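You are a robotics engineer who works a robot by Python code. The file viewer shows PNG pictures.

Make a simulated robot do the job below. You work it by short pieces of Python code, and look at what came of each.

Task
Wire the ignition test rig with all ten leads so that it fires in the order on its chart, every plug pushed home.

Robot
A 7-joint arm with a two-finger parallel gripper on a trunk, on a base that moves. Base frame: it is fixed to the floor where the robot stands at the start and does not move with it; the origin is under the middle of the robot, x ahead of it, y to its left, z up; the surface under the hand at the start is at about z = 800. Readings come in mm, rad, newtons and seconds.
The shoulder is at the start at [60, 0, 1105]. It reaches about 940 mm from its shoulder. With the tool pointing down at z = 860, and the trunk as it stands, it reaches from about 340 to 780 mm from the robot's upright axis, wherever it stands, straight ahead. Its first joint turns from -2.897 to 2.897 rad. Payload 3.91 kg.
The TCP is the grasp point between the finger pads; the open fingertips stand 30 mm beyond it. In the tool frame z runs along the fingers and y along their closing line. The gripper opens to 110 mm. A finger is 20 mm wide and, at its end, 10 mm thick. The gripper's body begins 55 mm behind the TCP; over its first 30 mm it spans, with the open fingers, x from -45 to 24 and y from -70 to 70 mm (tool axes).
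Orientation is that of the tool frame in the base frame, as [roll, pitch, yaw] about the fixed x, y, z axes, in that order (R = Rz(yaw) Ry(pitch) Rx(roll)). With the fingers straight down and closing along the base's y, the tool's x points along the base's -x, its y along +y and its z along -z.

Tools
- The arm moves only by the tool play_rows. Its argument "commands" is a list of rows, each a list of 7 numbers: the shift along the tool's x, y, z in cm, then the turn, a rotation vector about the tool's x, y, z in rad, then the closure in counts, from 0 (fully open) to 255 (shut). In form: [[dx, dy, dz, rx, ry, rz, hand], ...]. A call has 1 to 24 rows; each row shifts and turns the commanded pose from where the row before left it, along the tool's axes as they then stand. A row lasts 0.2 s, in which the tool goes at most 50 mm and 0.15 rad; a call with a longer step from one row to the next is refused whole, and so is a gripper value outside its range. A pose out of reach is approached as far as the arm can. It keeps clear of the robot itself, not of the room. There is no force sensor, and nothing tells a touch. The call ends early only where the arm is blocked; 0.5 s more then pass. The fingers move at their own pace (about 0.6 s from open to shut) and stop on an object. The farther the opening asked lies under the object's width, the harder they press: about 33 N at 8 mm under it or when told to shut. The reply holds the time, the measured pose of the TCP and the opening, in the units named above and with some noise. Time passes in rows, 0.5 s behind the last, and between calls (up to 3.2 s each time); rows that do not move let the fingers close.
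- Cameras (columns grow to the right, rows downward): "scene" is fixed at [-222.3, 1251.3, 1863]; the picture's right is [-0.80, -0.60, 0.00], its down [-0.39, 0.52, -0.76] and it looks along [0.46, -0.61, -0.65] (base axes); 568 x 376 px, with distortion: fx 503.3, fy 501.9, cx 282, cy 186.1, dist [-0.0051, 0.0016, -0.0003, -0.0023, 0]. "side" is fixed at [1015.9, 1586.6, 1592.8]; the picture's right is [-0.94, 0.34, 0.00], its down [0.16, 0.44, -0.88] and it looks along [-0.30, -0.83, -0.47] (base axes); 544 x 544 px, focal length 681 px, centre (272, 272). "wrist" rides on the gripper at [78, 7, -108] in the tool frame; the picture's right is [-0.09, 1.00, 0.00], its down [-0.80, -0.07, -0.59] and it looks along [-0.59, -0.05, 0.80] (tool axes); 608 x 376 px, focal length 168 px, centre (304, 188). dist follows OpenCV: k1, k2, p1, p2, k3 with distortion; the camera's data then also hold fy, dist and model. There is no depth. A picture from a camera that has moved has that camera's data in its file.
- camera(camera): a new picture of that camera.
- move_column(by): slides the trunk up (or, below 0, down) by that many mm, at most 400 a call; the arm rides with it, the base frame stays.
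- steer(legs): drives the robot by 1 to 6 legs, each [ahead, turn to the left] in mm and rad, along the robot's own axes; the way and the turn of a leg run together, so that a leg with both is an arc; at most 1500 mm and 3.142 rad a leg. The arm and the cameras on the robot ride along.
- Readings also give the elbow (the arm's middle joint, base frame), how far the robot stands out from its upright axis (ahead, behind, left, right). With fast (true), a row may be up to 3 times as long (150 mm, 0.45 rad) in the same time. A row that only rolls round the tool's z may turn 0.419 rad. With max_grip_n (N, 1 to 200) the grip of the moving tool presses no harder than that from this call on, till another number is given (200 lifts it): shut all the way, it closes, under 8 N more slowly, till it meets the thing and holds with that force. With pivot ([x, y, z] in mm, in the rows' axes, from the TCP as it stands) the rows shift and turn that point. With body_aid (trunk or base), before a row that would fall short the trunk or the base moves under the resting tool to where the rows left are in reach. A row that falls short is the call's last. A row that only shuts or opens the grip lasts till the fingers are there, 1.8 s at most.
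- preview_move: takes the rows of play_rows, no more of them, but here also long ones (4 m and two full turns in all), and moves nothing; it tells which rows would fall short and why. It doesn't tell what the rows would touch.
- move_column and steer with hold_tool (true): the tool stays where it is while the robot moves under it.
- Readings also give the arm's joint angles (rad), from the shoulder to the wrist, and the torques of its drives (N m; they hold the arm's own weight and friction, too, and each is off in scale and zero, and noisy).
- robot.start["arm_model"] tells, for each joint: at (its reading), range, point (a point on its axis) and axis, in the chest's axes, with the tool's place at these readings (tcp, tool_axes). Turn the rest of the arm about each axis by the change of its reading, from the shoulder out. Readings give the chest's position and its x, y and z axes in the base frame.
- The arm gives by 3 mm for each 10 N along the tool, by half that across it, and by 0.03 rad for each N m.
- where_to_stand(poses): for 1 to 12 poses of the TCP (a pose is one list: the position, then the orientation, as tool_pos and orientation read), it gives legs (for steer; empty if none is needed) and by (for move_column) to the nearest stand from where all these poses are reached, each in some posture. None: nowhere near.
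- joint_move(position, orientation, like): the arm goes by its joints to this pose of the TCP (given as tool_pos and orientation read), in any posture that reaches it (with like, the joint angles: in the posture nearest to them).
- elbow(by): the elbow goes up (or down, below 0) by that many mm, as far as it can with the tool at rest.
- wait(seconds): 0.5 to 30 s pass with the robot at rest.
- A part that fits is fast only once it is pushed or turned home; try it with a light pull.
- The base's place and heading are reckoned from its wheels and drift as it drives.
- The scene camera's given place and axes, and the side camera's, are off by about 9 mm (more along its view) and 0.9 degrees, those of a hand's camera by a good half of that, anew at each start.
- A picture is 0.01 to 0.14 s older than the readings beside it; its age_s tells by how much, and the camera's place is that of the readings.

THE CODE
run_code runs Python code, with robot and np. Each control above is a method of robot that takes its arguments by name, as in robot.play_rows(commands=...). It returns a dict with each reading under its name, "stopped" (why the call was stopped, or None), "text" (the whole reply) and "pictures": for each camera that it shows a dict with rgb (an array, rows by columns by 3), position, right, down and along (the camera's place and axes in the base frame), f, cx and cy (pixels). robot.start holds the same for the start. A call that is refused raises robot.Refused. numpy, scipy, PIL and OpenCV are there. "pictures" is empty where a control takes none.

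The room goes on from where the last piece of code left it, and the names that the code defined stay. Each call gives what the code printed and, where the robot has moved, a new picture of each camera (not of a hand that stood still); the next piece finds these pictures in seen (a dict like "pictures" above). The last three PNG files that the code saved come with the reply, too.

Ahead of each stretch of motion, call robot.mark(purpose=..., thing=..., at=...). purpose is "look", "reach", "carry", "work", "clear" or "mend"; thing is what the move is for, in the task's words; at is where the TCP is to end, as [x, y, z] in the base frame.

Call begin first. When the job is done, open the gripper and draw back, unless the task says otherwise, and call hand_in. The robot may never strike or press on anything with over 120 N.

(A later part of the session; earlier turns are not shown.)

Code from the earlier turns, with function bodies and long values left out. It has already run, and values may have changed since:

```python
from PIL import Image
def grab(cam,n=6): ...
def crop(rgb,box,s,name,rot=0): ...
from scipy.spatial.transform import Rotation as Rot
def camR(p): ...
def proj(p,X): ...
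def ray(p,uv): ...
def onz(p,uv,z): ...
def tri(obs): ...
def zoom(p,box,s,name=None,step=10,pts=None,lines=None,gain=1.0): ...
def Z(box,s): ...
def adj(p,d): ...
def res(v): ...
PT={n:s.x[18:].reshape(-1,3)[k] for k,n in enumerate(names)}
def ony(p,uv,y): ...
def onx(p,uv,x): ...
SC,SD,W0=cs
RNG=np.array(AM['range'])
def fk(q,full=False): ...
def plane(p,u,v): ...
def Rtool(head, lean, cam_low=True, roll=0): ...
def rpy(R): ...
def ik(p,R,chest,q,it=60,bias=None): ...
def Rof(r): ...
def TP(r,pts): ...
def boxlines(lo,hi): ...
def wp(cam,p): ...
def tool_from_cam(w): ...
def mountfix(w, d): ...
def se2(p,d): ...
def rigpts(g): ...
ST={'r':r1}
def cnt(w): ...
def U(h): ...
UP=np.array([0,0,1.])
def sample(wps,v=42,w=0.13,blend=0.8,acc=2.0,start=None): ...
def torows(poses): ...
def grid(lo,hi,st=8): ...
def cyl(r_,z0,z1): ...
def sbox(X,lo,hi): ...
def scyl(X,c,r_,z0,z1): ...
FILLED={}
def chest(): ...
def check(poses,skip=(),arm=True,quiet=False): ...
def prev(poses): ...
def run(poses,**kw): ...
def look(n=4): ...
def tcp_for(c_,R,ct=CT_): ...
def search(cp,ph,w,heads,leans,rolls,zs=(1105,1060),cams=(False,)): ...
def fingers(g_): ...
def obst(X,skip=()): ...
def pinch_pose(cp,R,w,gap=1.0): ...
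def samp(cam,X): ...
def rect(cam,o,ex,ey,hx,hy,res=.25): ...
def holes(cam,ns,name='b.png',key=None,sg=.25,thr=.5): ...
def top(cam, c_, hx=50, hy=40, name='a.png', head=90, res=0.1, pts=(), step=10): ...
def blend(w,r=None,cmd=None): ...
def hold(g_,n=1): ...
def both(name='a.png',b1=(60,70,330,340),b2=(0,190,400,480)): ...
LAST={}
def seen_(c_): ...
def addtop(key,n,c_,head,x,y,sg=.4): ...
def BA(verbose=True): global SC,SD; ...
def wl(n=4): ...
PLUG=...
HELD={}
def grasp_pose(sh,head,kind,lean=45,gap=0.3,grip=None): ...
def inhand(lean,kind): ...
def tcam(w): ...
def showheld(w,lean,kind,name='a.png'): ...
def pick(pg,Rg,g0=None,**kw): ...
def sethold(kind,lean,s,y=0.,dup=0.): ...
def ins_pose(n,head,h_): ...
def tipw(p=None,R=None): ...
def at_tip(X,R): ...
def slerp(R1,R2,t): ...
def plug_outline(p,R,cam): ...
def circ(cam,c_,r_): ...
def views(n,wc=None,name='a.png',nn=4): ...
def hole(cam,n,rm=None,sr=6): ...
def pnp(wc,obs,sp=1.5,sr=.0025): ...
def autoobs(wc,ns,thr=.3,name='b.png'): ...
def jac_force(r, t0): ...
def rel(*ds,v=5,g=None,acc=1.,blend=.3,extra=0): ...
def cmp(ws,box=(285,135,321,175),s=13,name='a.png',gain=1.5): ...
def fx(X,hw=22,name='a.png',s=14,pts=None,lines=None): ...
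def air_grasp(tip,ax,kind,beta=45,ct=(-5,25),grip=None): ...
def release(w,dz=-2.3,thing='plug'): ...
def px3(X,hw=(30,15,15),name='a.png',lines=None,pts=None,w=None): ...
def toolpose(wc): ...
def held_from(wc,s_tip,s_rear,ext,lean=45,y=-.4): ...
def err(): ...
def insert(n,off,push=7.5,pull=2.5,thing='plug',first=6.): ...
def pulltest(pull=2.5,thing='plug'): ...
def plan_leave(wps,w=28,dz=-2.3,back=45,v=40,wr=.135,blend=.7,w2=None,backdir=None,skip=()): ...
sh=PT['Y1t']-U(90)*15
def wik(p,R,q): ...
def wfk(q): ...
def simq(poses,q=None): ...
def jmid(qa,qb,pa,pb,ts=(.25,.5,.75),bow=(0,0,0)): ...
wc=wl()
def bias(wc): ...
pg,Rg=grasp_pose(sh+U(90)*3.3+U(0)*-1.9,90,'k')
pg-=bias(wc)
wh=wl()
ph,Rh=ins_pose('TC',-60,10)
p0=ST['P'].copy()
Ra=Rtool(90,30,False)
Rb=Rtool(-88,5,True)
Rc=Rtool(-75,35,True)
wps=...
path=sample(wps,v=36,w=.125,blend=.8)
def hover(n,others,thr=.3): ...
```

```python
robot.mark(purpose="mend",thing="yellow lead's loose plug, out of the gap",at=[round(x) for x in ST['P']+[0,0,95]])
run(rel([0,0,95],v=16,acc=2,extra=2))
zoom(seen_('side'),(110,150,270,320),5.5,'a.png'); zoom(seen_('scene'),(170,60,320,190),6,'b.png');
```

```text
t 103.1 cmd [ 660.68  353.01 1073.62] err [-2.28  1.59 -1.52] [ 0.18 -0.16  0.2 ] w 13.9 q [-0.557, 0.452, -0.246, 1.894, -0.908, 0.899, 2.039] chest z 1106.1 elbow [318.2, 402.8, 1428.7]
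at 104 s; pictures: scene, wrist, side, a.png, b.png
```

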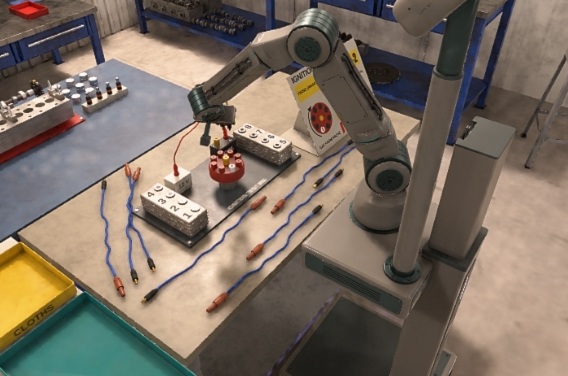

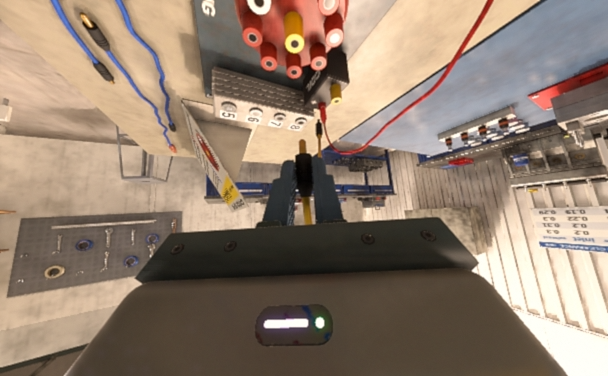

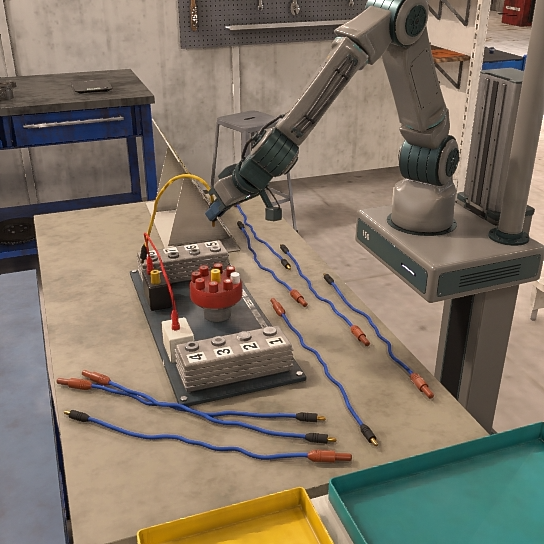

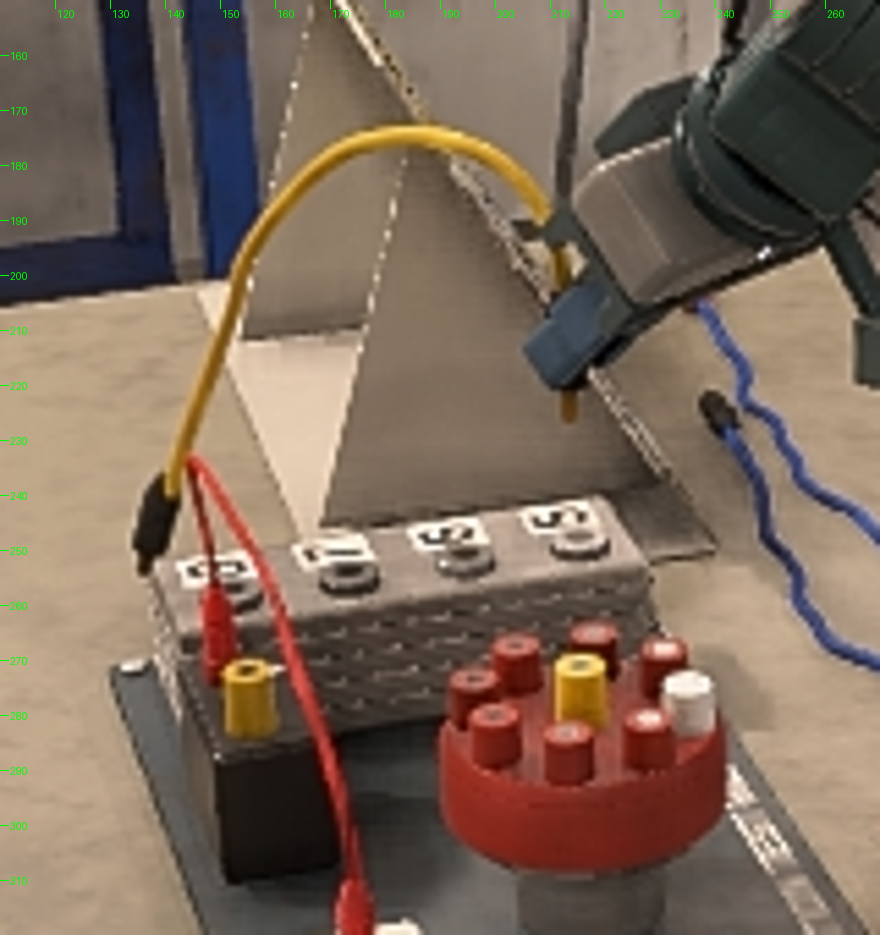

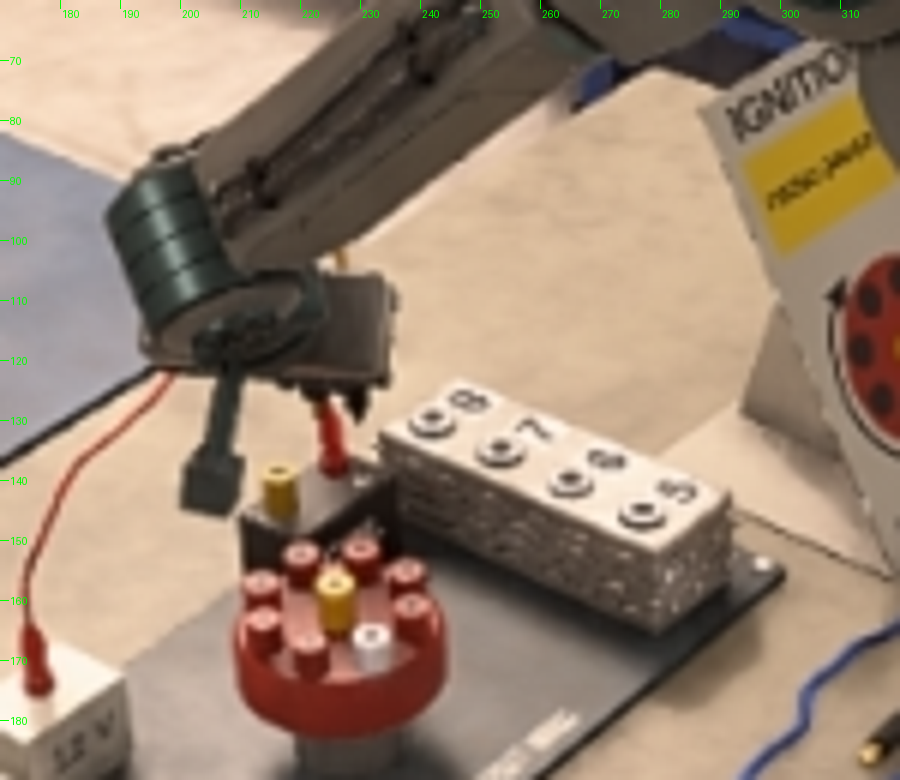

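```python
wc=wl(); zoom(wc,(290,90,350,160),10,'a.png')
X,e_=tri([(SD,(110+143/5.5,150+573/5.5)),(SC,(170+359/6,60+421/6))]); print(X,e_,X-tipw())
for h_ in (-90,-100,-110):
    ph,Rh=ins_pose('TC',h_,9)
    wps=[(at_tip([560,345,1026],Rh),Rh,255),(at_tip([548,340,940],Rh),Rh,255,.6),(ph+[0,0,2],Rh,255,.5)]
    path=sample(wps,v=30,w=.1,blend=.8); print(h_); check(path)
```

```text
[808.83 161.96 889.93] [array([2.6, 4.7]), array([-0. , -3.5])] [ 137.87 -172.64 -135.15]
-90
21 rows; nearest [(('fing', 'TC'), (31.3, 20)), (('fing', 'T0'), (39.7, 18)), (('fing', 'T3'), (41.2, 20)), (('fing', 'T7'), (42.8, 18)), (('fing', 'T1'), (44.7, 20)), (('fing', 'T4'), (44.7, 20))]
 q end [-0.51  0.79 -0.25  1.61 -0.62  1.14  2.28  0.02  0.  ] 
 min [-0.65  0.44 -0.25  1.61 -0.9   0.92  2.05  0.    0.  ] 
 max [-0.51  0.79 -0.25  2.01 -0.62  1.21  2.47  0.05  0.01]  max step [0.02 0.03 0.   0.05 0.05 0.07 0.06]
-100
23 rows; nearest [(('fing', 'TC'), (31.3, 22)), (('fing', 'T0'), (39.7, 20)), (('fing', 'T3'), (41.4, 22)), (('fing', 'T4'), (43.3, 22)), (('fing', 'T1'), (43.4, 22)), (('fing', 'T7'), (44.0, 20))]
 q end [-0.49  0.85 -0.26  1.49 -0.51  1.27  2.32  0.03  0.  ] 
 min [-0.63  0.45 -0.27  1.49 -0.89  0.92  2.05  0.    0.  ] 
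 max [-0.49  0.85 -0.25  1.92 -0.51  1.31  2.49  0.06  0.01]  max step [0.02 0.03 0.   0.06 0.05 0.07 0.05]
-110
24 rows; nearest [(('fing', 'TC'), (31.3, 23)), (('fing', 'T0'), (39.8, 21)), (('fing', 'T3'), (42.0, 23)), (('fing', 'T4'), (42.3, 23)), (('fing', 'T1'), (42.4, 23)), (('fing', 'T7'), (44.0, 19))]
 q end [-0.46  0.9  -0.27  1.38 -0.41  1.39  2.36  0.03  0.  ] 
 min [-0.6   0.46 -0.29  1.38 -0.89  0.92  2.05  0.    0.  ] 
 max [-0.46  0.9  -0.25  1.89 -0.41  1.4   2.52  0.07  0.01]  max step [0.02 0.03 0.01 0.06 0.05 0.07 0.05]
at 104 s; pictures: a.png
```

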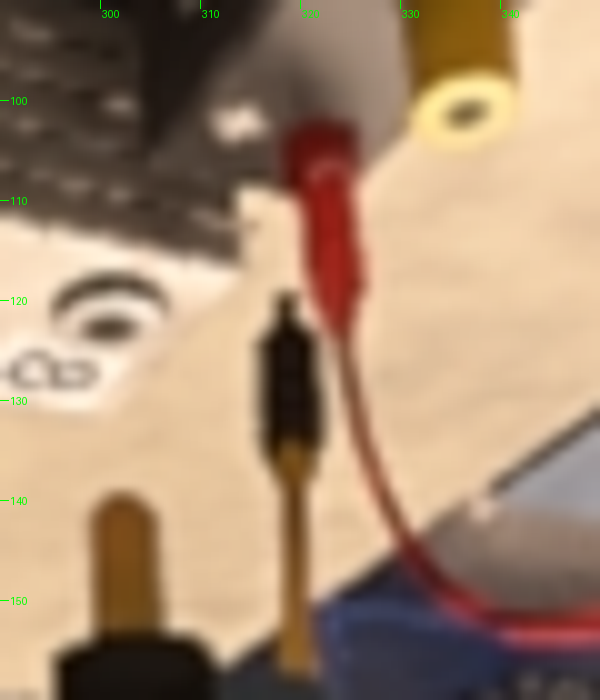

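```python
X,e_=tri([(SD,(110+143/5.5,150+573/5.5)),(wc,(318.6,119.3))]); print(X,e_,X-tipw())
ph,Rh=ins_pose('TC',-112,9)
robot.mark(purpose="mend",thing="yellow lead's loose plug, to the near side",at=[round(x) for x in at_tip([590,350,1030],Rh)])
path=sample([(at_tip([590,350,1032],Rh),Rh,255)],v=20,w=.085,acc=3); check(path); run(path+path[-1:]*2)
wc=wl(); zoom(wc,(230,60,380,200),6,'b.png'); zoom(seen_('side'),(160,150,320,320),5,'a.png');
```

```text
[809.45 155.52 887.55] [array([1.9, 4.5]), array([0.2, 5.2])] [ 138.49 -179.09 -137.53]
14 rows; nearest [(('fing', 'TC'), (126.0, 0)), (('fing', 'T2'), (134.2, 0)), (('fing', 'T7'), (134.2, 0)), (('fing', 'T0'), (134.3, 1)), (('fing', 'T3'), (134.7, 0)), (('fing', 'T1'), (135.6, 1))]
 q end [-0.57  0.6  -0.29  1.62 -0.42  1.49  2.41  0.01  0.  ] 
 min [-0.58  0.46 -0.29  1.62 -0.9   0.91  2.04  0.    0.  ] 
 max [-0.56  0.6  -0.25  1.89 -0.42  1.49  2.41  0.03  0.01]  max step [0.01 0.01 0.01 0.03 0.05 0.06 0.04]
t 106.8 cmd [ 598.18  369.44 1080.54] err [-1.58  0.96 -1.24] [0.13 0.11 0.09] w 13.9 q [-0.552, 0.597, -0.276, 1.625, -0.424, 1.491, 2.417] chest z 1105.9 elbow [355.3, 425.4, 1399.9]
at 107 s; pictures: scene, wrist, side, b.png, a.png
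```

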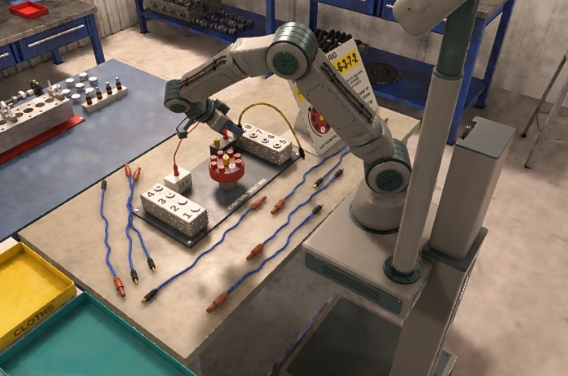

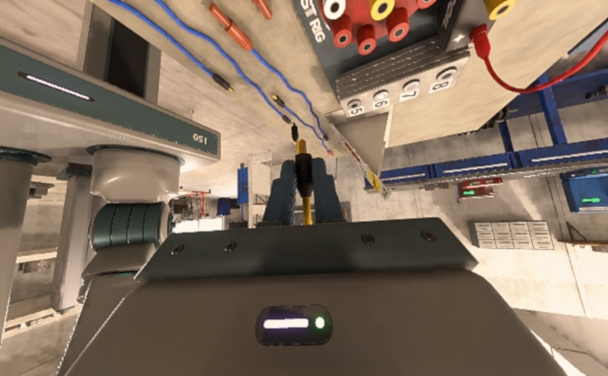

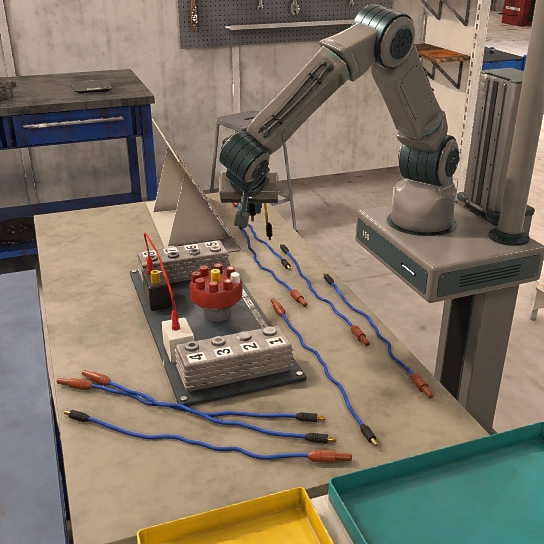

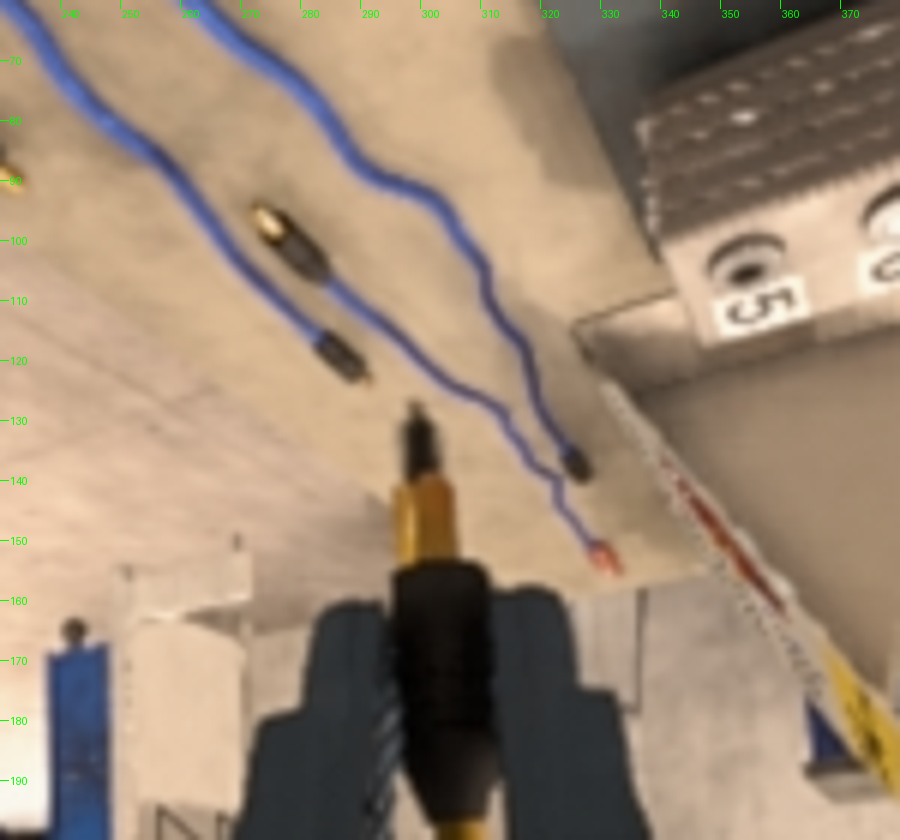

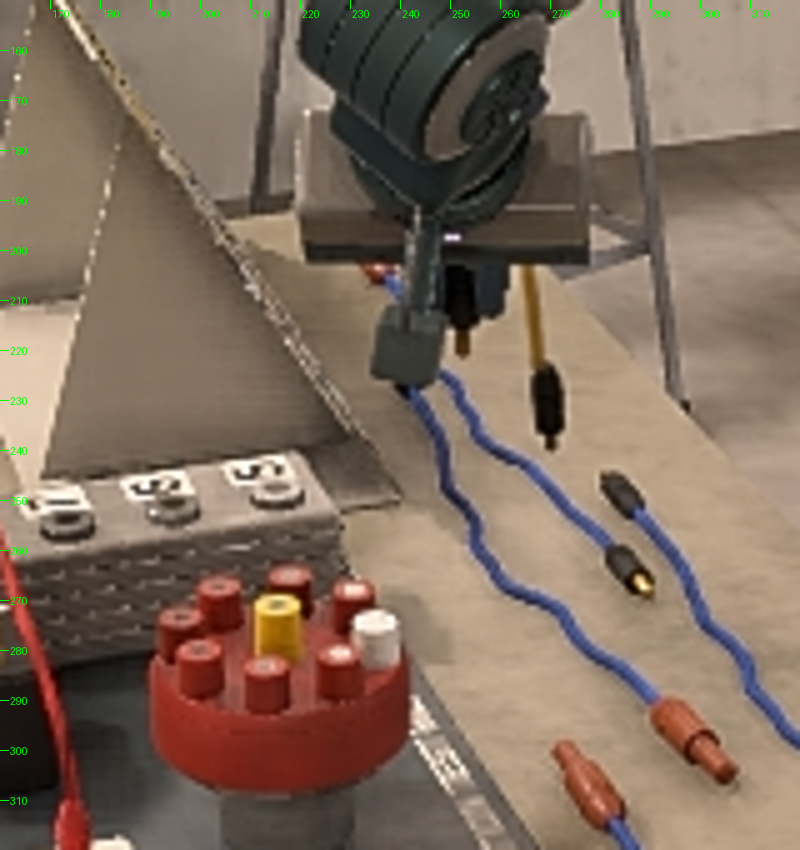

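```python
X,e_=tri([(SD,(270,240)),(wc,(299,127)),(SC,(303,159))]); print(X,e_,X-tipw())
ph,Rh=ins_pose('TC',-114,10)
robot.mark(purpose="carry",thing="yellow lead's plug to the cap's middle tower",at=[round(x) for x in ph])
path=sample([(at_tip([600,348,936],Rh),Rh,255),(ph,Rh,255,.6)],v=20,w=.085,acc=2,blend=.7); check(path); run(path+path[-1:])
off=hover('TC',['T0','T1','T2','T3','T7','T4'])
```

```text
[490.71 163.5  895.13] [array([-1.6, -1.8]), array([-2.5, -3.5]), array([ 0.5, -1. ])] [ -99.29 -186.5  -136.87]
13 rows; nearest [(('fing', 'TC'), (30.3, 12)), (('fing', 'T0'), (39.1, 10)), (('fing', 'T1'), (41.1, 11)), (('fing', 'T4'), (41.1, 12)), (('fing', 'T3'), (41.4, 12)), (('fing', 'T7'), (45.4, 7))]
 q end [-0.44  0.92 -0.27  1.33 -0.38  1.44  2.39  0.02  0.  ] 
 min [-0.55  0.61 -0.28  1.33 -0.42  1.36  2.39  0.    0.  ] 
 max [-0.44  0.92 -0.27  1.63 -0.38  1.49  2.49  0.02  0.  ]  max step [0.01 0.04 0.   0.05 0.01 0.03 0.02]
t 110.4 cmd [679.72 353.69 978.02] err [-2.72  0.51 -1.12] [-0.2   0.06  0.26] w 13.9 q [-0.45, 0.92, -0.284, 1.347, -0.377, 1.428, 2.386] chest z 1105.9 elbow [435.8, 437.3, 1306.1]
tip est [-2.    0.09  9.45]
pnp shift [ 0.85  0.94 -1.72  0.02 -0.03  0.03] sd [0.42 0.58 0.53] res {'TC': (0.2, 0.3), 'T0': (0.1, -0.1), 'T2': (-0.1, -0.2), 'T3': (-0.3, -0.1), 'T7': (-0.0, -0.1), 'T4': (0.1, 0.0)}
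tip off [-1.05  1.02  7.65] axis tilt [ 0.   -0.14]
at 110 s; pictures: scene, wrist, side, a.png, b.png
```

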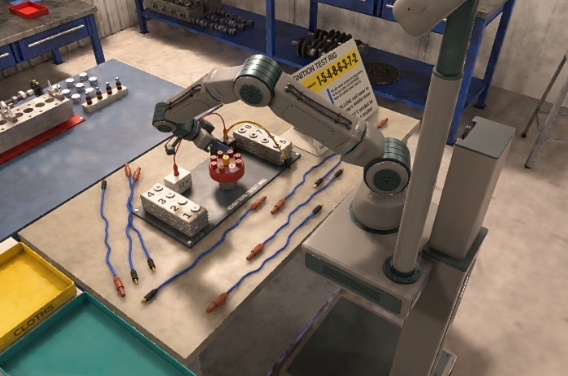

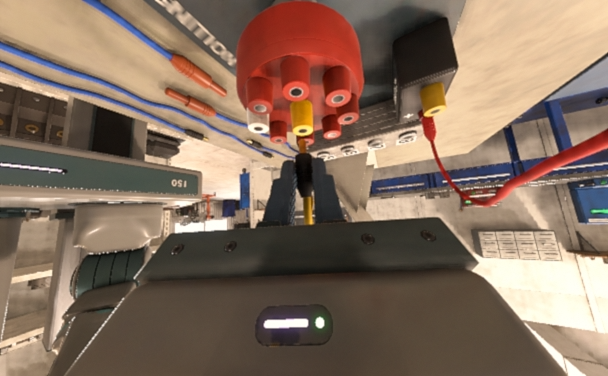

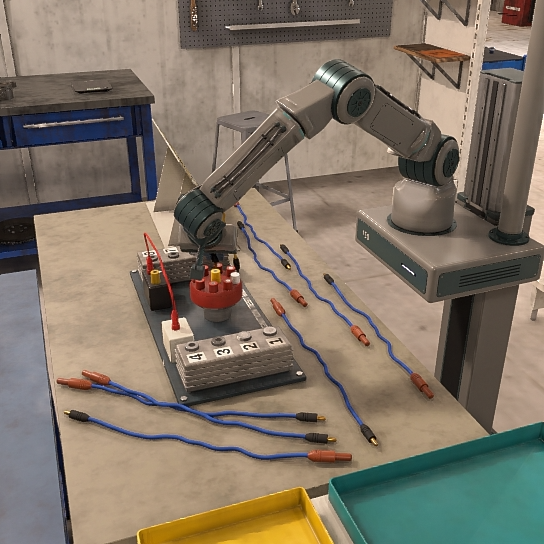

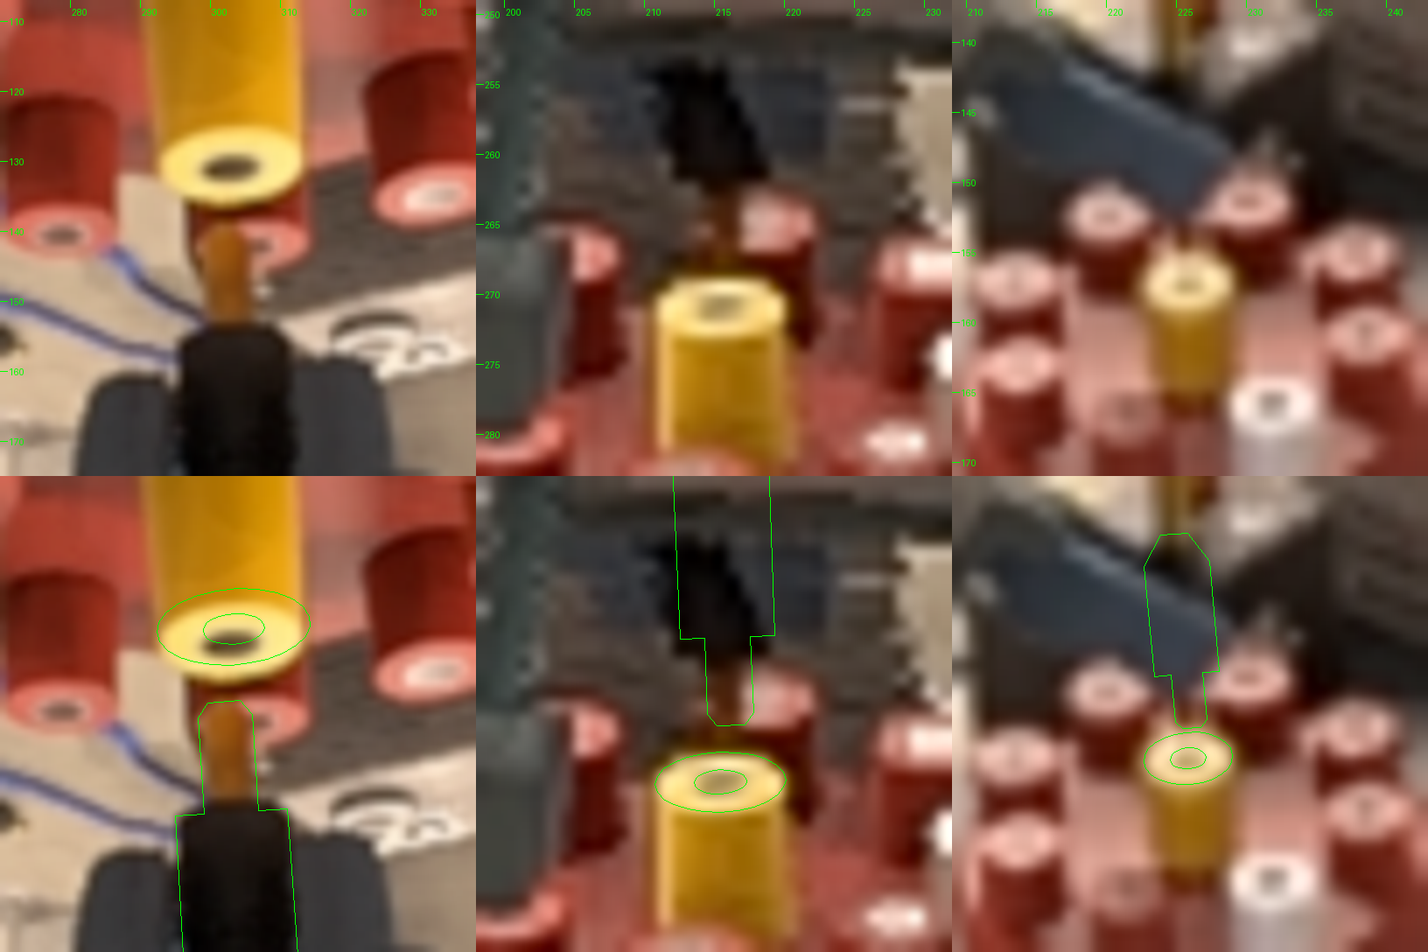

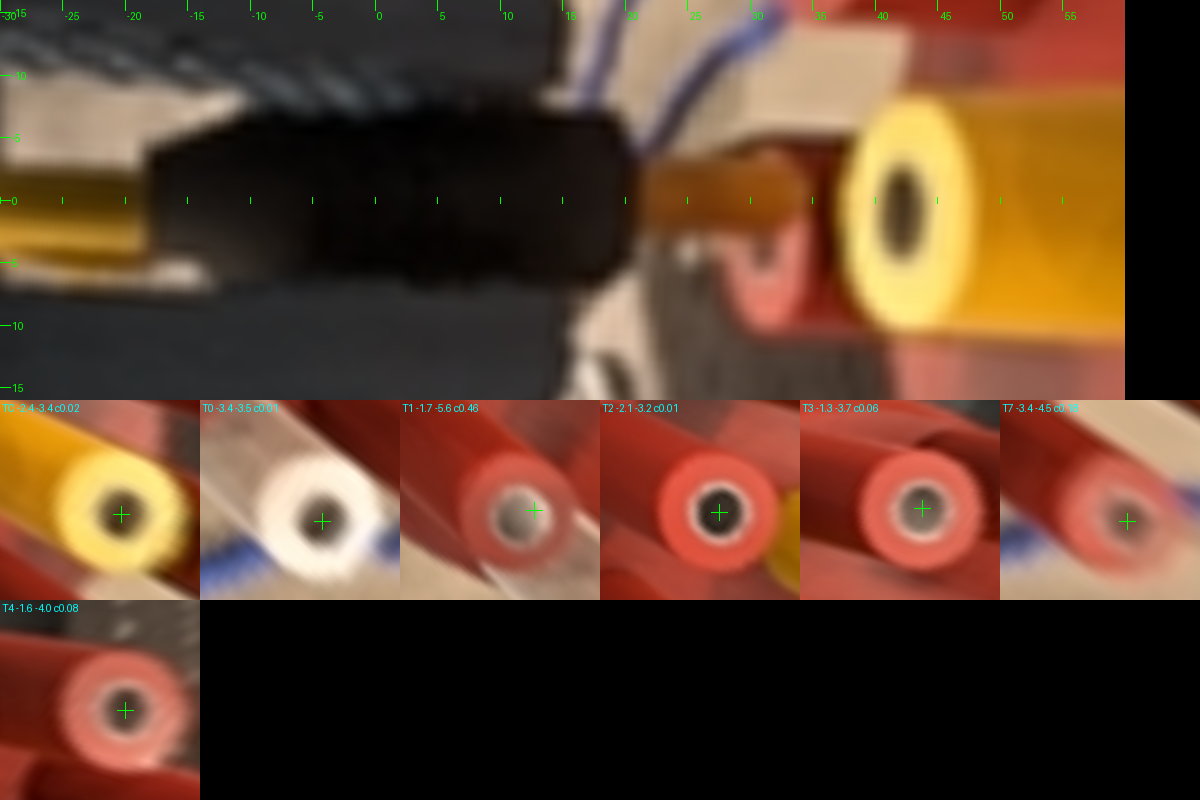

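```python
insert('TC',off,push=8,pull=3.0,thing="yellow plug in the cap's middle tower")
t3=fx([560,150,835],hw=22,s=14,name='b.png')
```

```text
t 112.0 cmd [680.77 352.67 964.38] err [-1.97  0.83 -1.18] [-0.42  0.26  0.17] w 13.9 q [-0.431, 0.946, -0.258, 1.335, -0.391, 1.422, 2.403] chest z 1106.2 elbow [443.7, 436.4, 1297.8]
entered: err change [ 0.75  0.32 -0.05] force [-2.51 -0.22  1.99]
t 113.5 cmd [679.96 350.84 947.38] err [-3.06  2.36  4.92] [-0.42  0.12  0.13] w 13.9 q [-0.431, 0.967, -0.26, 1.332, -0.387, 1.408, 2.412] chest z 1105.1 elbow [448.0, 438.6, 1289.9]
pressed: give 6.274176856315035 force [-2.2   2.82 16.1 ]
t 114.6 cmd [680.77 352.67 956.65] err [-3.77  0.03 -4.05] [0.25 0.23 0.04] w 13.9 q [-0.429, 0.958, -0.258, 1.339, -0.38, 1.403, 2.407] chest z 1105.0 elbow [446.7, 435.9, 1294.4]
pull: hand rose 0.3 give -2.7 force [-4.4   1.15 -4.72]
at 115 s; pictures: scene, wrist, side, a.png, b.png
```

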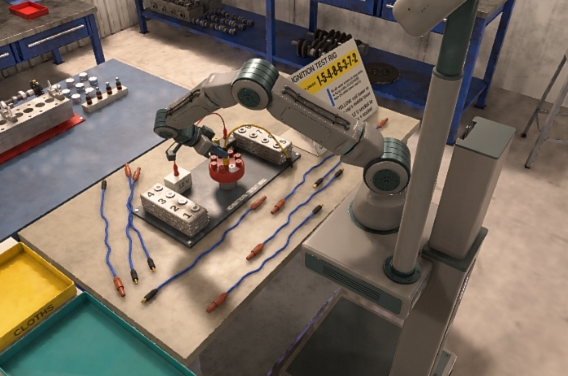

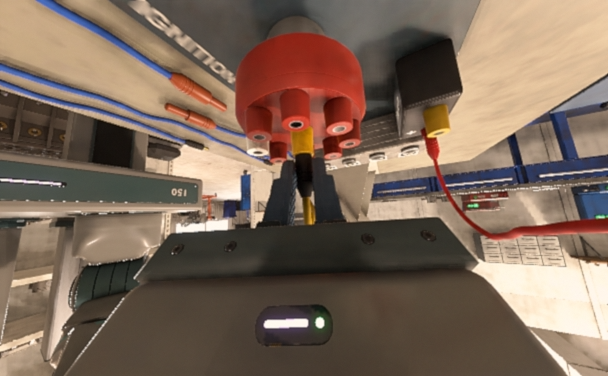

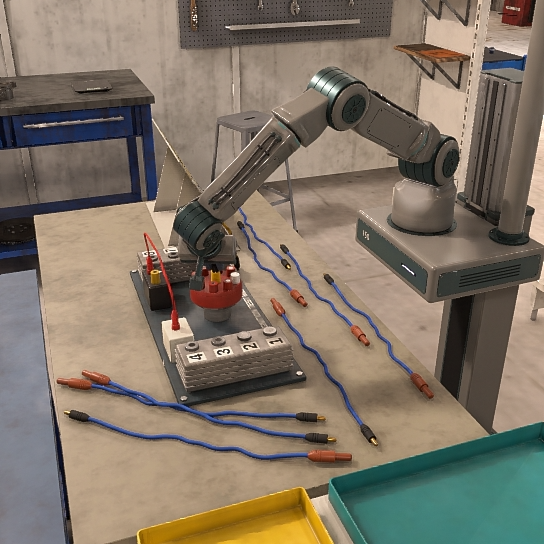

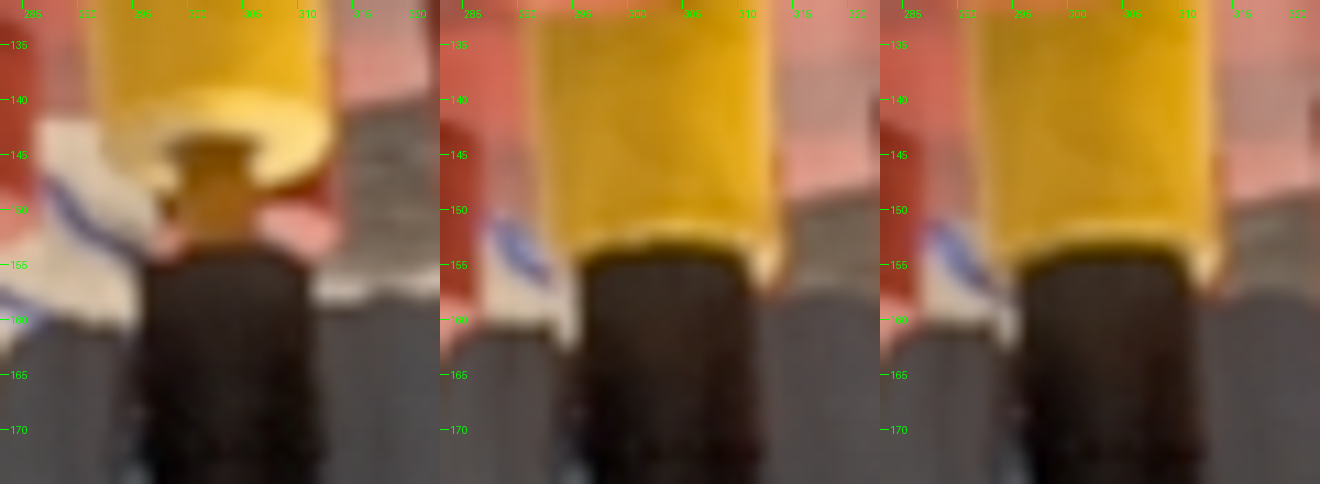

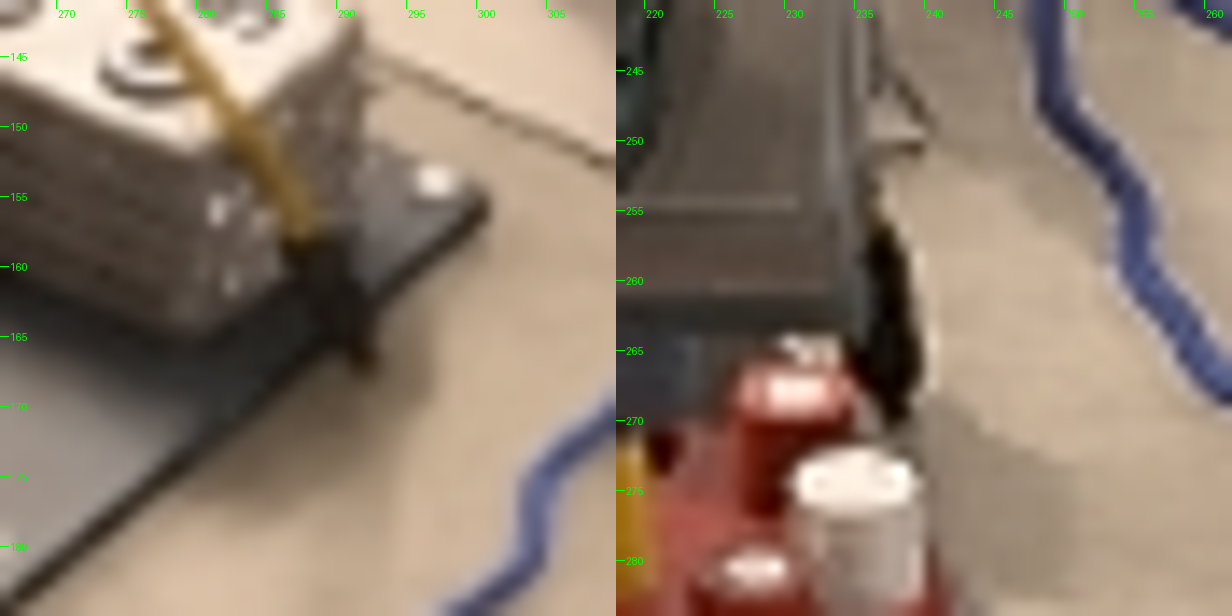

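```python
FILLED['TC']=(7.2,130)
tp=t3((367,373),(897,424)); rr_=t3((298,238),(868,222))
def axinfo(tp,rr_):
    d=tp-rr_; print('len',np.linalg.norm(d).round(1),'head',np.degrees(np.arctan2(d[1],d[0])).round(1),'pitch',np.degrees(np.arcsin(-d[2]/np.linalg.norm(d))).round(1)); return d/np.linalg.norm(d)
ax=axinfo(tp,rr_)
def gen_grasp(tip,a_,kind,az=0,lean=45,grip=None,deep=0.):
    """az: turn of the hand about the plug's axis from the outer (upper) side, counter-clockwise seen from above for a tip-down plug"""
    P_=PLUG[kind]; n=UP-a_*a_[2]; n/=np.linalg.norm(n); n=Rot.from_rotvec(-a_*np.radians(az)).apply(n)
    axt,upt,o=inhand(lean,kind); R=np.stack([a_,n,np.cross(a_,n)],1)@np.stack([axt,upt,np.cross(axt,upt)],1).T
    return tip-R@(o+upt*deep+axt*(P_['pin']+(grip or P_['grip']))),R
c_,cR=chest(); SH=c_+cR@[60,0,0]
for az in (0,-30,-50,-70,-90,-110):
    pg,Rg=gen_grasp(tp,ax,'k',az); wr=pg-Rg[:,2]*205
    q,e1,e2=wik(pg,Rg,np.array([.3,.6,0,2.2,0,.3,0]))
    print(az,'z',Rg[:,2],'wrist',wr.round(),np.linalg.norm(wr-SH).round(),q,round(e1,1),check([(pg,Rg,cnt(34))],arm=False,quiet=True)[:3])
```

```text
[559.65 128.14 801.22] 0.0
[568.68 145.26 850.27] 0.3
len 52.7 head -117.8 pitch 68.5
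0 z [ 0.19  0.35 -0.92] wrist [ 521.   55. 1043.] 452.0 [ 1.24  0.97  0.81  2.02 -0.53  0.47 -1.25] 0.0 [(('fing', 'blockR'), (-1.2, 0)), (('fing', 'plate'), (10.2, 0)), (('fing', 'W5'), (14.7, 0))]
-30 z [ 0.46  0.11 -0.88] wrist [ 457.  112. 1035.] 370.0 [ 0.91  0.73  0.38  2.29 -0.6  -0.21 -0.66] 0.0 [(('fing', 'blockR'), (5.3, 0)), (('fing', 'plate'), (13.2, 0)), (('fing', 'table'), (17.1, 0))]
-50 z [ 0.56 -0.11 -0.82] wrist [ 434.  163. 1021.] 330.0 [ 0.36  0.71 -0.12  2.42 -0.35 -0.61 -0.37] 0.0 [(('fing', 'plate'), (11.7, 0)), (('fing', 'blockR'), (12.8, 0)), (('fing', 'table'), (13.9, 0))]
-70 z [ 0.57 -0.34 -0.75] wrist [ 430.  217. 1003.] 313.0 [-0.1   0.83 -0.43  2.47 -0.01 -0.78 -0.06] 0.0 [(('fing', 'plate'), (5.4, 0)), (('fing', 'table'), (11.4, 0)), (('fing', 'blockR'), (16.5, 0))]
-90 z [ 0.5  -0.56 -0.66] wrist [446. 269. 982.] 326.0 [-0.49  1.   -0.64  2.43  0.35 -0.66  0.26] 0.0 [(('fing', 'plate'), (0.3, 0)), (('fing', 'blockR'), (8.0, 0)), (('fing', 'table'), (9.9, 0))]
-110 z [ 0.36 -0.74 -0.57] wrist [479. 311. 961.] 363.0 [-0.8   1.23 -0.84  2.32  0.67 -0.3   0.5 ] 0.0 [(('fing', 'plate'), (-2.6, 0)), (('fing', 'blockR'), (2.0, 0)), (('fing', 'table'), (9.6, 0))]
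at 115 s; pictures: none, as the robot has not moved
```

```python
CABLES={}
def arch(p1,t1,p2,t2,L,n=50):
    t=np.linspace(0,1,n)[:,None]
    def bz(k): return (1-t)**3*p1+3*(1-t)**2*t*(p1+k*t1)+3*(1-t)*t*t*(p2+k*t2)+t**3*p2
    lo,hi=0,600
    for i in range(20):
        k=(lo+hi)/2
        if np.linalg.norm(np.diff(bz(k),axis=0),axis=1).sum()>L: hi=k
        else: lo=k
    return bz(k)
def rear(n): return PT[n]+UP*(32 if n in('V','CP') else 45 if n[0]=='W' else 38)
CABLES['red']=arch(rear('V'),UP,rear('CP'),UP,338); CABLES['yl']=arch(rear('TC'),UP,rr_,-ax,338)
from scipy.spatial import cKDTree
_ob=obst
def obst(X,skip=()):
    D=_ob(X,skip)
    if CABLES:
        T=cKDTree(X)
        for n,C in CABLES.items():
            if n not in skip: D['~'+n]=T.query(C)[0].min()-3.5
    return D
FILLED['TC']=(7.2,38)
pg,Rg=gen_grasp(tp,ax,'k',-55); pre=pg-Rg[:,2]*34; R0_=ST['R']
path=plan_leave([([620,430,1030],Rtool(-85,35)),([530,300,1000],Rtool(-45,25)),(pre+[-12,15,50],slerp(Rtool(-30,25),Rg,.7)),(pre,Rg,.5)],w=30,w2=36,dz=-2.7)
zoom(wp(SC,seen_('scene')),(160,80,320,200),6,'a.png',lines=[proj(SC,C) for C in CABLES.values()]);
```

```text
23 rows; nearest [(('fing', 'plugTC'), (6.2, 0)), (('fing', '~yl'), (11.5, 0)), (('fing', 'TC'), (14.0, 0)), (('fing', 'T4'), (20.7, 0)), (('fing', 'T1'), (21.4, 0)), (('fing', 'T3'), (21.7, 0))]
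 q end [ 0.98  0.71  0.57  2.52 -2.86  0.65  2.    0.02  0.02] 
 min [-0.57  0.23 -0.44  1.28 -2.86  0.17  1.78  0.    0.  ] 
 max [ 0.98  0.96  0.57  2.56 -0.38  1.48  2.71  0.03  0.02]  max step [0.3  0.09 0.23 0.14 0.61 0.13 0.43]
at 115 s; pictures: a.png
```

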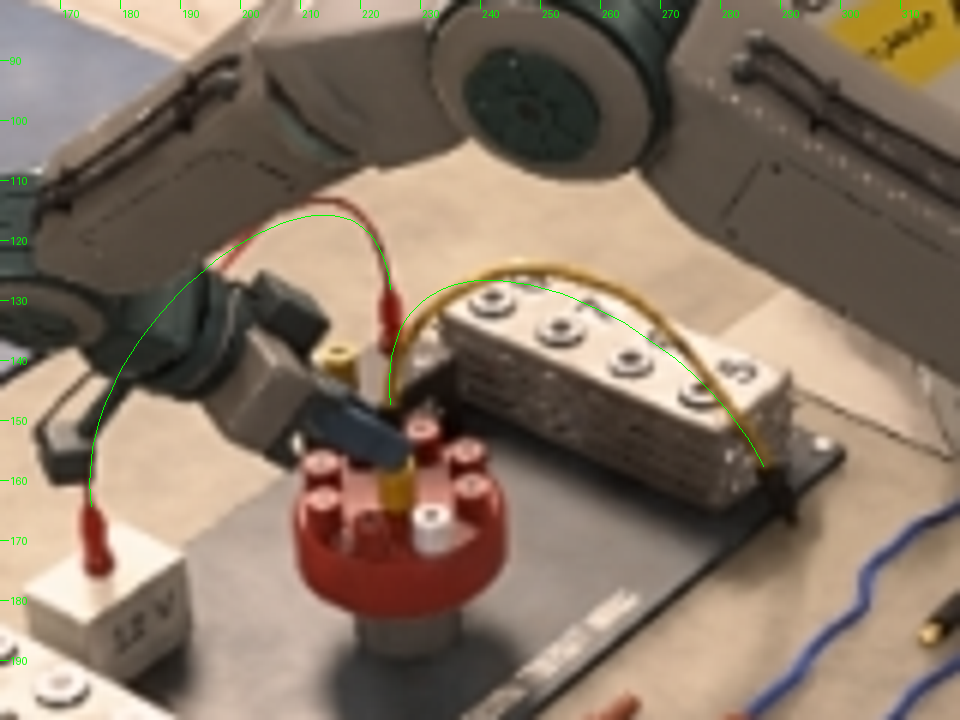

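```python
CABLES['red']=arch(rear('V'),UP,rear('CP'),UP,348); CABLES['yl']=arch(rear('TC'),UP,rr_,-ax,350)
def jpath(qa,qb,pa,pb,n=6,bow=(0,0,0)):
    out=[]; ea=pa-wfk(qa)[0]; eb=pb-wfk(qb)[0]
    for t in np.linspace(0,1,n+1)[1:-1]:
        p,R=wfk(qa+(qb-qa)*t); out.append((p+ea*(1-t)+eb*t+np.array(bow)*4*t*(1-t),R))
    return out
def leave_to(pb,Rb,seed,tail,bow=(0,0,0),back=45,dz=-2.7,backdir=None,**kw):
    R0_=ST['R']; p0=ST['P']+[0,0,dz]; pa=p0-R0_[:,2]*back+[0,0,8] if backdir is None else p0+np.array(backdir,float)
    qa=wik(pa,R0_,np.array(ST['r']['joint angles']))[0]; qb,e1,e2=wik(pb,Rb,np.array(seed,float)); print('qa',qa,'qb',qb,round(e1,1))
    W=jpath(qa,qb,pa,pb,bow=bow); print([w[0].round() for w in W])
    return plan_leave(W+[(pb,Rb)]+tail,dz=dz,back=back,backdir=backdir,**kw)
path=leave_to(pre-Rg[:,2]*25,Rg,[.4,.6,0,2.4,-.3,-.6,-.3],[(pre,Rg,.5)],bow=(0,0,40),w=30,w2=36)
print(check(path[4:],arm=False,quiet=True))
```

```text
qa [-0.45  0.96 -0.25  1.21 -0.37  1.54  2.38] qb [ 0.35  0.54 -0.11  2.57 -0.22 -0.61 -0.42] 3.0
[array([692., 313., 965.]), array([674., 258., 938.]), array([644., 217., 917.]), array([607., 187., 903.]), array([563., 166., 897.])]
24 rows; nearest [(('fing', 'plugTC'), (-6.0, 4)), (('body', '~yl'), (-3.0, 16)), (('fing', '~yl'), (-2.4, 14)), (('fing', 'blockR'), (1.5, 16)), (('cam', '~yl'), (2.8, 10)), (('fing', 'W5'), (5.5, 15))]
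 q end [-0.32  0.85 -0.83  2.52 -0.63 -0.86  0.29  0.05  0.01] 
 min [-0.44  0.56 -0.85  1.25 -0.94 -0.86  0.29  0.    0.  ] 
 max [ 0.24  0.96  0.07  2.54 -0.38  1.49  2.4   0.06  0.01]  max step [0.2  0.06 0.28 0.08 0.12 0.22 0.2 ]
[(('fing', 'plugTC'), (-6.0, 0)), (('body', '~yl'), (-3.0, 12)), (('fing', '~yl'), (-2.4, 10)), (('fing', 'blockR'), (1.5, 12)), (('cam', '~yl'), (2.8, 6)), (('fing', 'W5'), (5.5, 11))]
at 115 s; pictures: none, as the robot has not moved
```

```python
def pik(p,q):
    c_,cR=chest(); t=cR.T@(p-c_); q=q.copy(); Wt=np.array([1,1,.5,1,.3,.3,.3])
    for k in range(40):
        pp,RR,pts,ax_=fk(q,True); e_=(t-pp)/300
        if np.abs(e_).max()<1e-3: break
        J=np.cross(ax_,pp-pts).T/300*Wt; q=np.clip(q+Wt*(J.T@np.linalg.solve(J@J.T+1e-3*np.eye(3),e_))*.7,RNG[:,0]+.05,RNG[:,1]-.08)
    return q
def jvia(qa,qb,pts,n=6,warp=1.):
    pts=np.array(pts,float); s=np.r_[0,np.cumsum(np.linalg.norm(np.diff(pts,axis=0),axis=1))]; s/=s[-1]; out=[]
    for t in np.linspace(0,1,n+1)[1:-1]:
        p=np.array([np.interp(t,s,pts[:,i]) for i in range(3)]); out.append((p,wfk(pik(p,qa+(qb-qa)*t**warp))[1]))
    return out
def leave_to(via,pb,Rb,seed,tail,back=45,dz=-2.7,backdir=None,warp=1.,**kw):
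    R0_=ST['R']; p0=ST['P']+[0,0,dz]; pa=p0-R0_[:,2]*back+[0,0,8] if backdir is None else p0+np.array(backdir,float)
    qa=wik(pa,R0_,np.array(ST['r']['joint angles']))[0]; qb,e1,e2=wik(pb,Rb,np.array(seed,float)); print('qa',qa,'qb',qb,round(e1,1))
    path=plan_leave(jvia(qa,qb,[pa]+list(via)+[pb],warp=warp)+[(pb,Rb)]+tail,dz=dz,back=back,backdir=backdir,**kw)
    print(' after leaving',check(path[3:],arm=False,quiet=True)[:4]); return path
pg,Rg=gen_grasp(tp,ax,'k',-47); pre=pg-Rg[:,2]*34
path=leave_to([[620,420,1025],[535,300,990],[515,190,930]],pre+[-8,4,25],Rg,[.5,.6,0,2.4,-.3,-.5,-.4],[(pre,Rg,.5)],w=30,w2=36)
print(check([(pg,Rg,cnt(36))],arm=False,quiet=True))
```

```text
qa [-0.45  0.96 -0.25  1.21 -0.37  1.54  2.38] qb [ 0.53  0.51  0.02  2.51 -0.42 -0.46 -0.43] 0.0
24 rows; nearest [(('fing', 'plugTC'), (6.2, 0)), (('fing', '~yl'), (11.4, 0)), (('fing', 'TC'), (14.1, 0)), (('body', '~red'), (20.5, 0)), (('fing', 'T4'), (20.8, 0)), (('fing', 'T1'), (21.5, 0))]
 q end [-0.06  0.71 -0.62  2.47 -0.75 -0.73  0.1   0.05  0.  ] 
 min [-0.46  0.27 -0.63  1.26 -0.84 -0.73  0.1   0.    0.  ] 
 max [ 0.15  0.96  0.1   2.52 -0.38  1.5   2.4   0.05  0.01]  max step [0.14 0.11 0.27 0.09 0.13 0.22 0.18]
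 after leaving [(('fing', '~yl'), (21.3, 20)), (('fing', 'blockR'), (29.8, 20)), (('fing', 'plugTC'), (32.8, 0)), (('fing', 'table'), (42.4, 20))]
[(('fing', 'blockR'), (11.2, 0)), (('fing', 'plate'), (12.6, 0)), (('fing', 'table'), (14.0, 0)), (('fing', '~yl'), (16.0, 0)), (('body', '~yl'), (29.0, 0)), (('fing', 'W5'), (34.6, 0))]
at 115 s; pictures: none, as the robot has not moved
```

```python
release(30,dz=-2.7,thing="yellow plug in the middle tower")
robot.mark(purpose="reach",thing="yellow lead's other plug",at=[round(x) for x in pg])
run(path)
t3=px3((tp+rr_)/2,hw=(34,16,14),pts=[tp,rr_])
```

```text
t 115.3 cmd [680.77 352.67 953.95] err [-0.67  0.33 -1.85] [-0.13  0.08 -0.13] w 29.6 q [-0.429, 0.965, -0.262, 1.333, -0.382, 1.403, 2.41] chest z 1105.2 elbow [451.2, 438.1, 1293.5]
t 120.6 cmd [529.63 141.95 880.59] err [-0.33  0.65 -0.09] [ 0.01 -0.09 -0.04] w 34.9 q [-0.044, 0.7, -0.604, 2.484, -0.735, -0.728, 0.072] chest z 1103.6 elbow [414.8, 296.2, 1375.9]
at 121 s; pictures: scene, wrist, side, a.png
```

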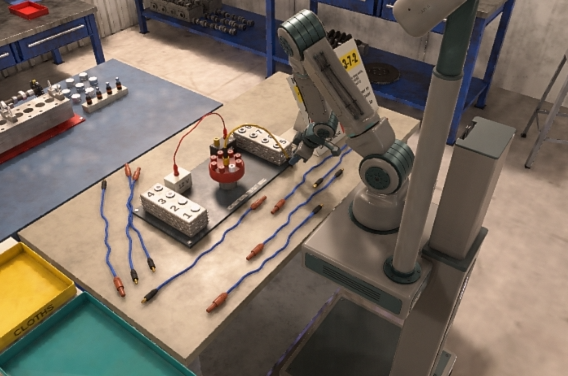

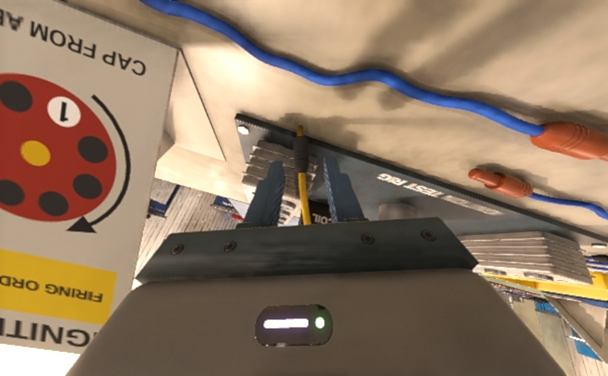

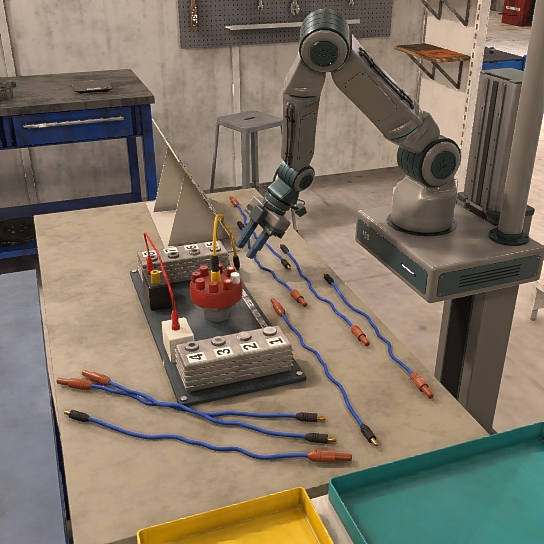

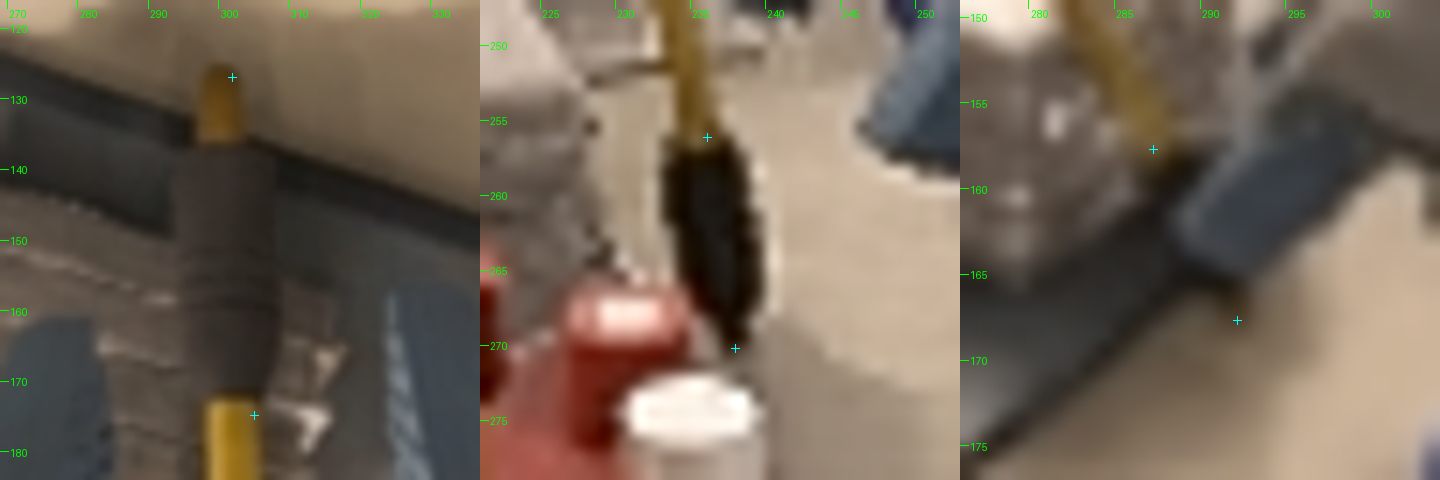

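```python
tp=t3((219,63),(736,349),(1237,322)); rr_=t3((234,398),(700,147),(1157,160)); ax=axinfo(tp,rr_)
def wshift(X,uv_,cam):
    # move the point onto the wrist camera's ray
    d=ray(cam,uv_); return cam['position']+d*((X-cam['position'])@d)-X
wc=LAST['w']; zb=Z((269,116),240/34)
dd=(wshift(tp,zb(219,63),wc)+wshift(rr_,zb(234,398),wc))/2; print(dd, toolpose(wc)[0]-ST['P'])
pg,Rg=gen_grasp(tp+dd*.7,ax,'k',-47); pg=pg-(toolpose(wc)[0]-ST['P'])+[0,0,.8]
pick(pg,Rg); wh=wl(); showheld(wh,45,'k'); t3=px3((tp+rr_)/2,hw=(34,16,14),pts=[tp,rr_],name='b.png',w=wh)
```

```text
[559.74 126.31 799.78] [array([0.6, 0.5]), array([-0.2,  0.2]), array([ 0.3, -0. ])]
[569.47 142.5  847.17] [array([ 0.9, -0.6]), array([-0.1,  0.1]), array([ 0.1, -0.3])]
len 51.0 head -121.0 pitch 68.3
[ 0.1  -0.73  0.25] [-0.73  0.8   0.4 ]
[(('fing', '~yl'), (4.8, 6)), (('fing', 'plate'), (10.1, 4)), (('fing', 'blockR'), (11.0, 4))]
t 122.4 cmd [549.82 137.1  851.33] err [-1.02 -0.6  -1.53] [ 0.12 -0.16  0.14] w 13.7 q [-0.037, 0.808, -0.564, 2.403, -0.644, -0.73, 0.103] chest z 1103.6 elbow [443.8, 297.7, 1344.7]
torque change [ 0.4  -1.97 -0.54  0.13 -0.06  0.09  0.04]
at 122 s; pictures: scene, wrist, side, a.png, b.png
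```

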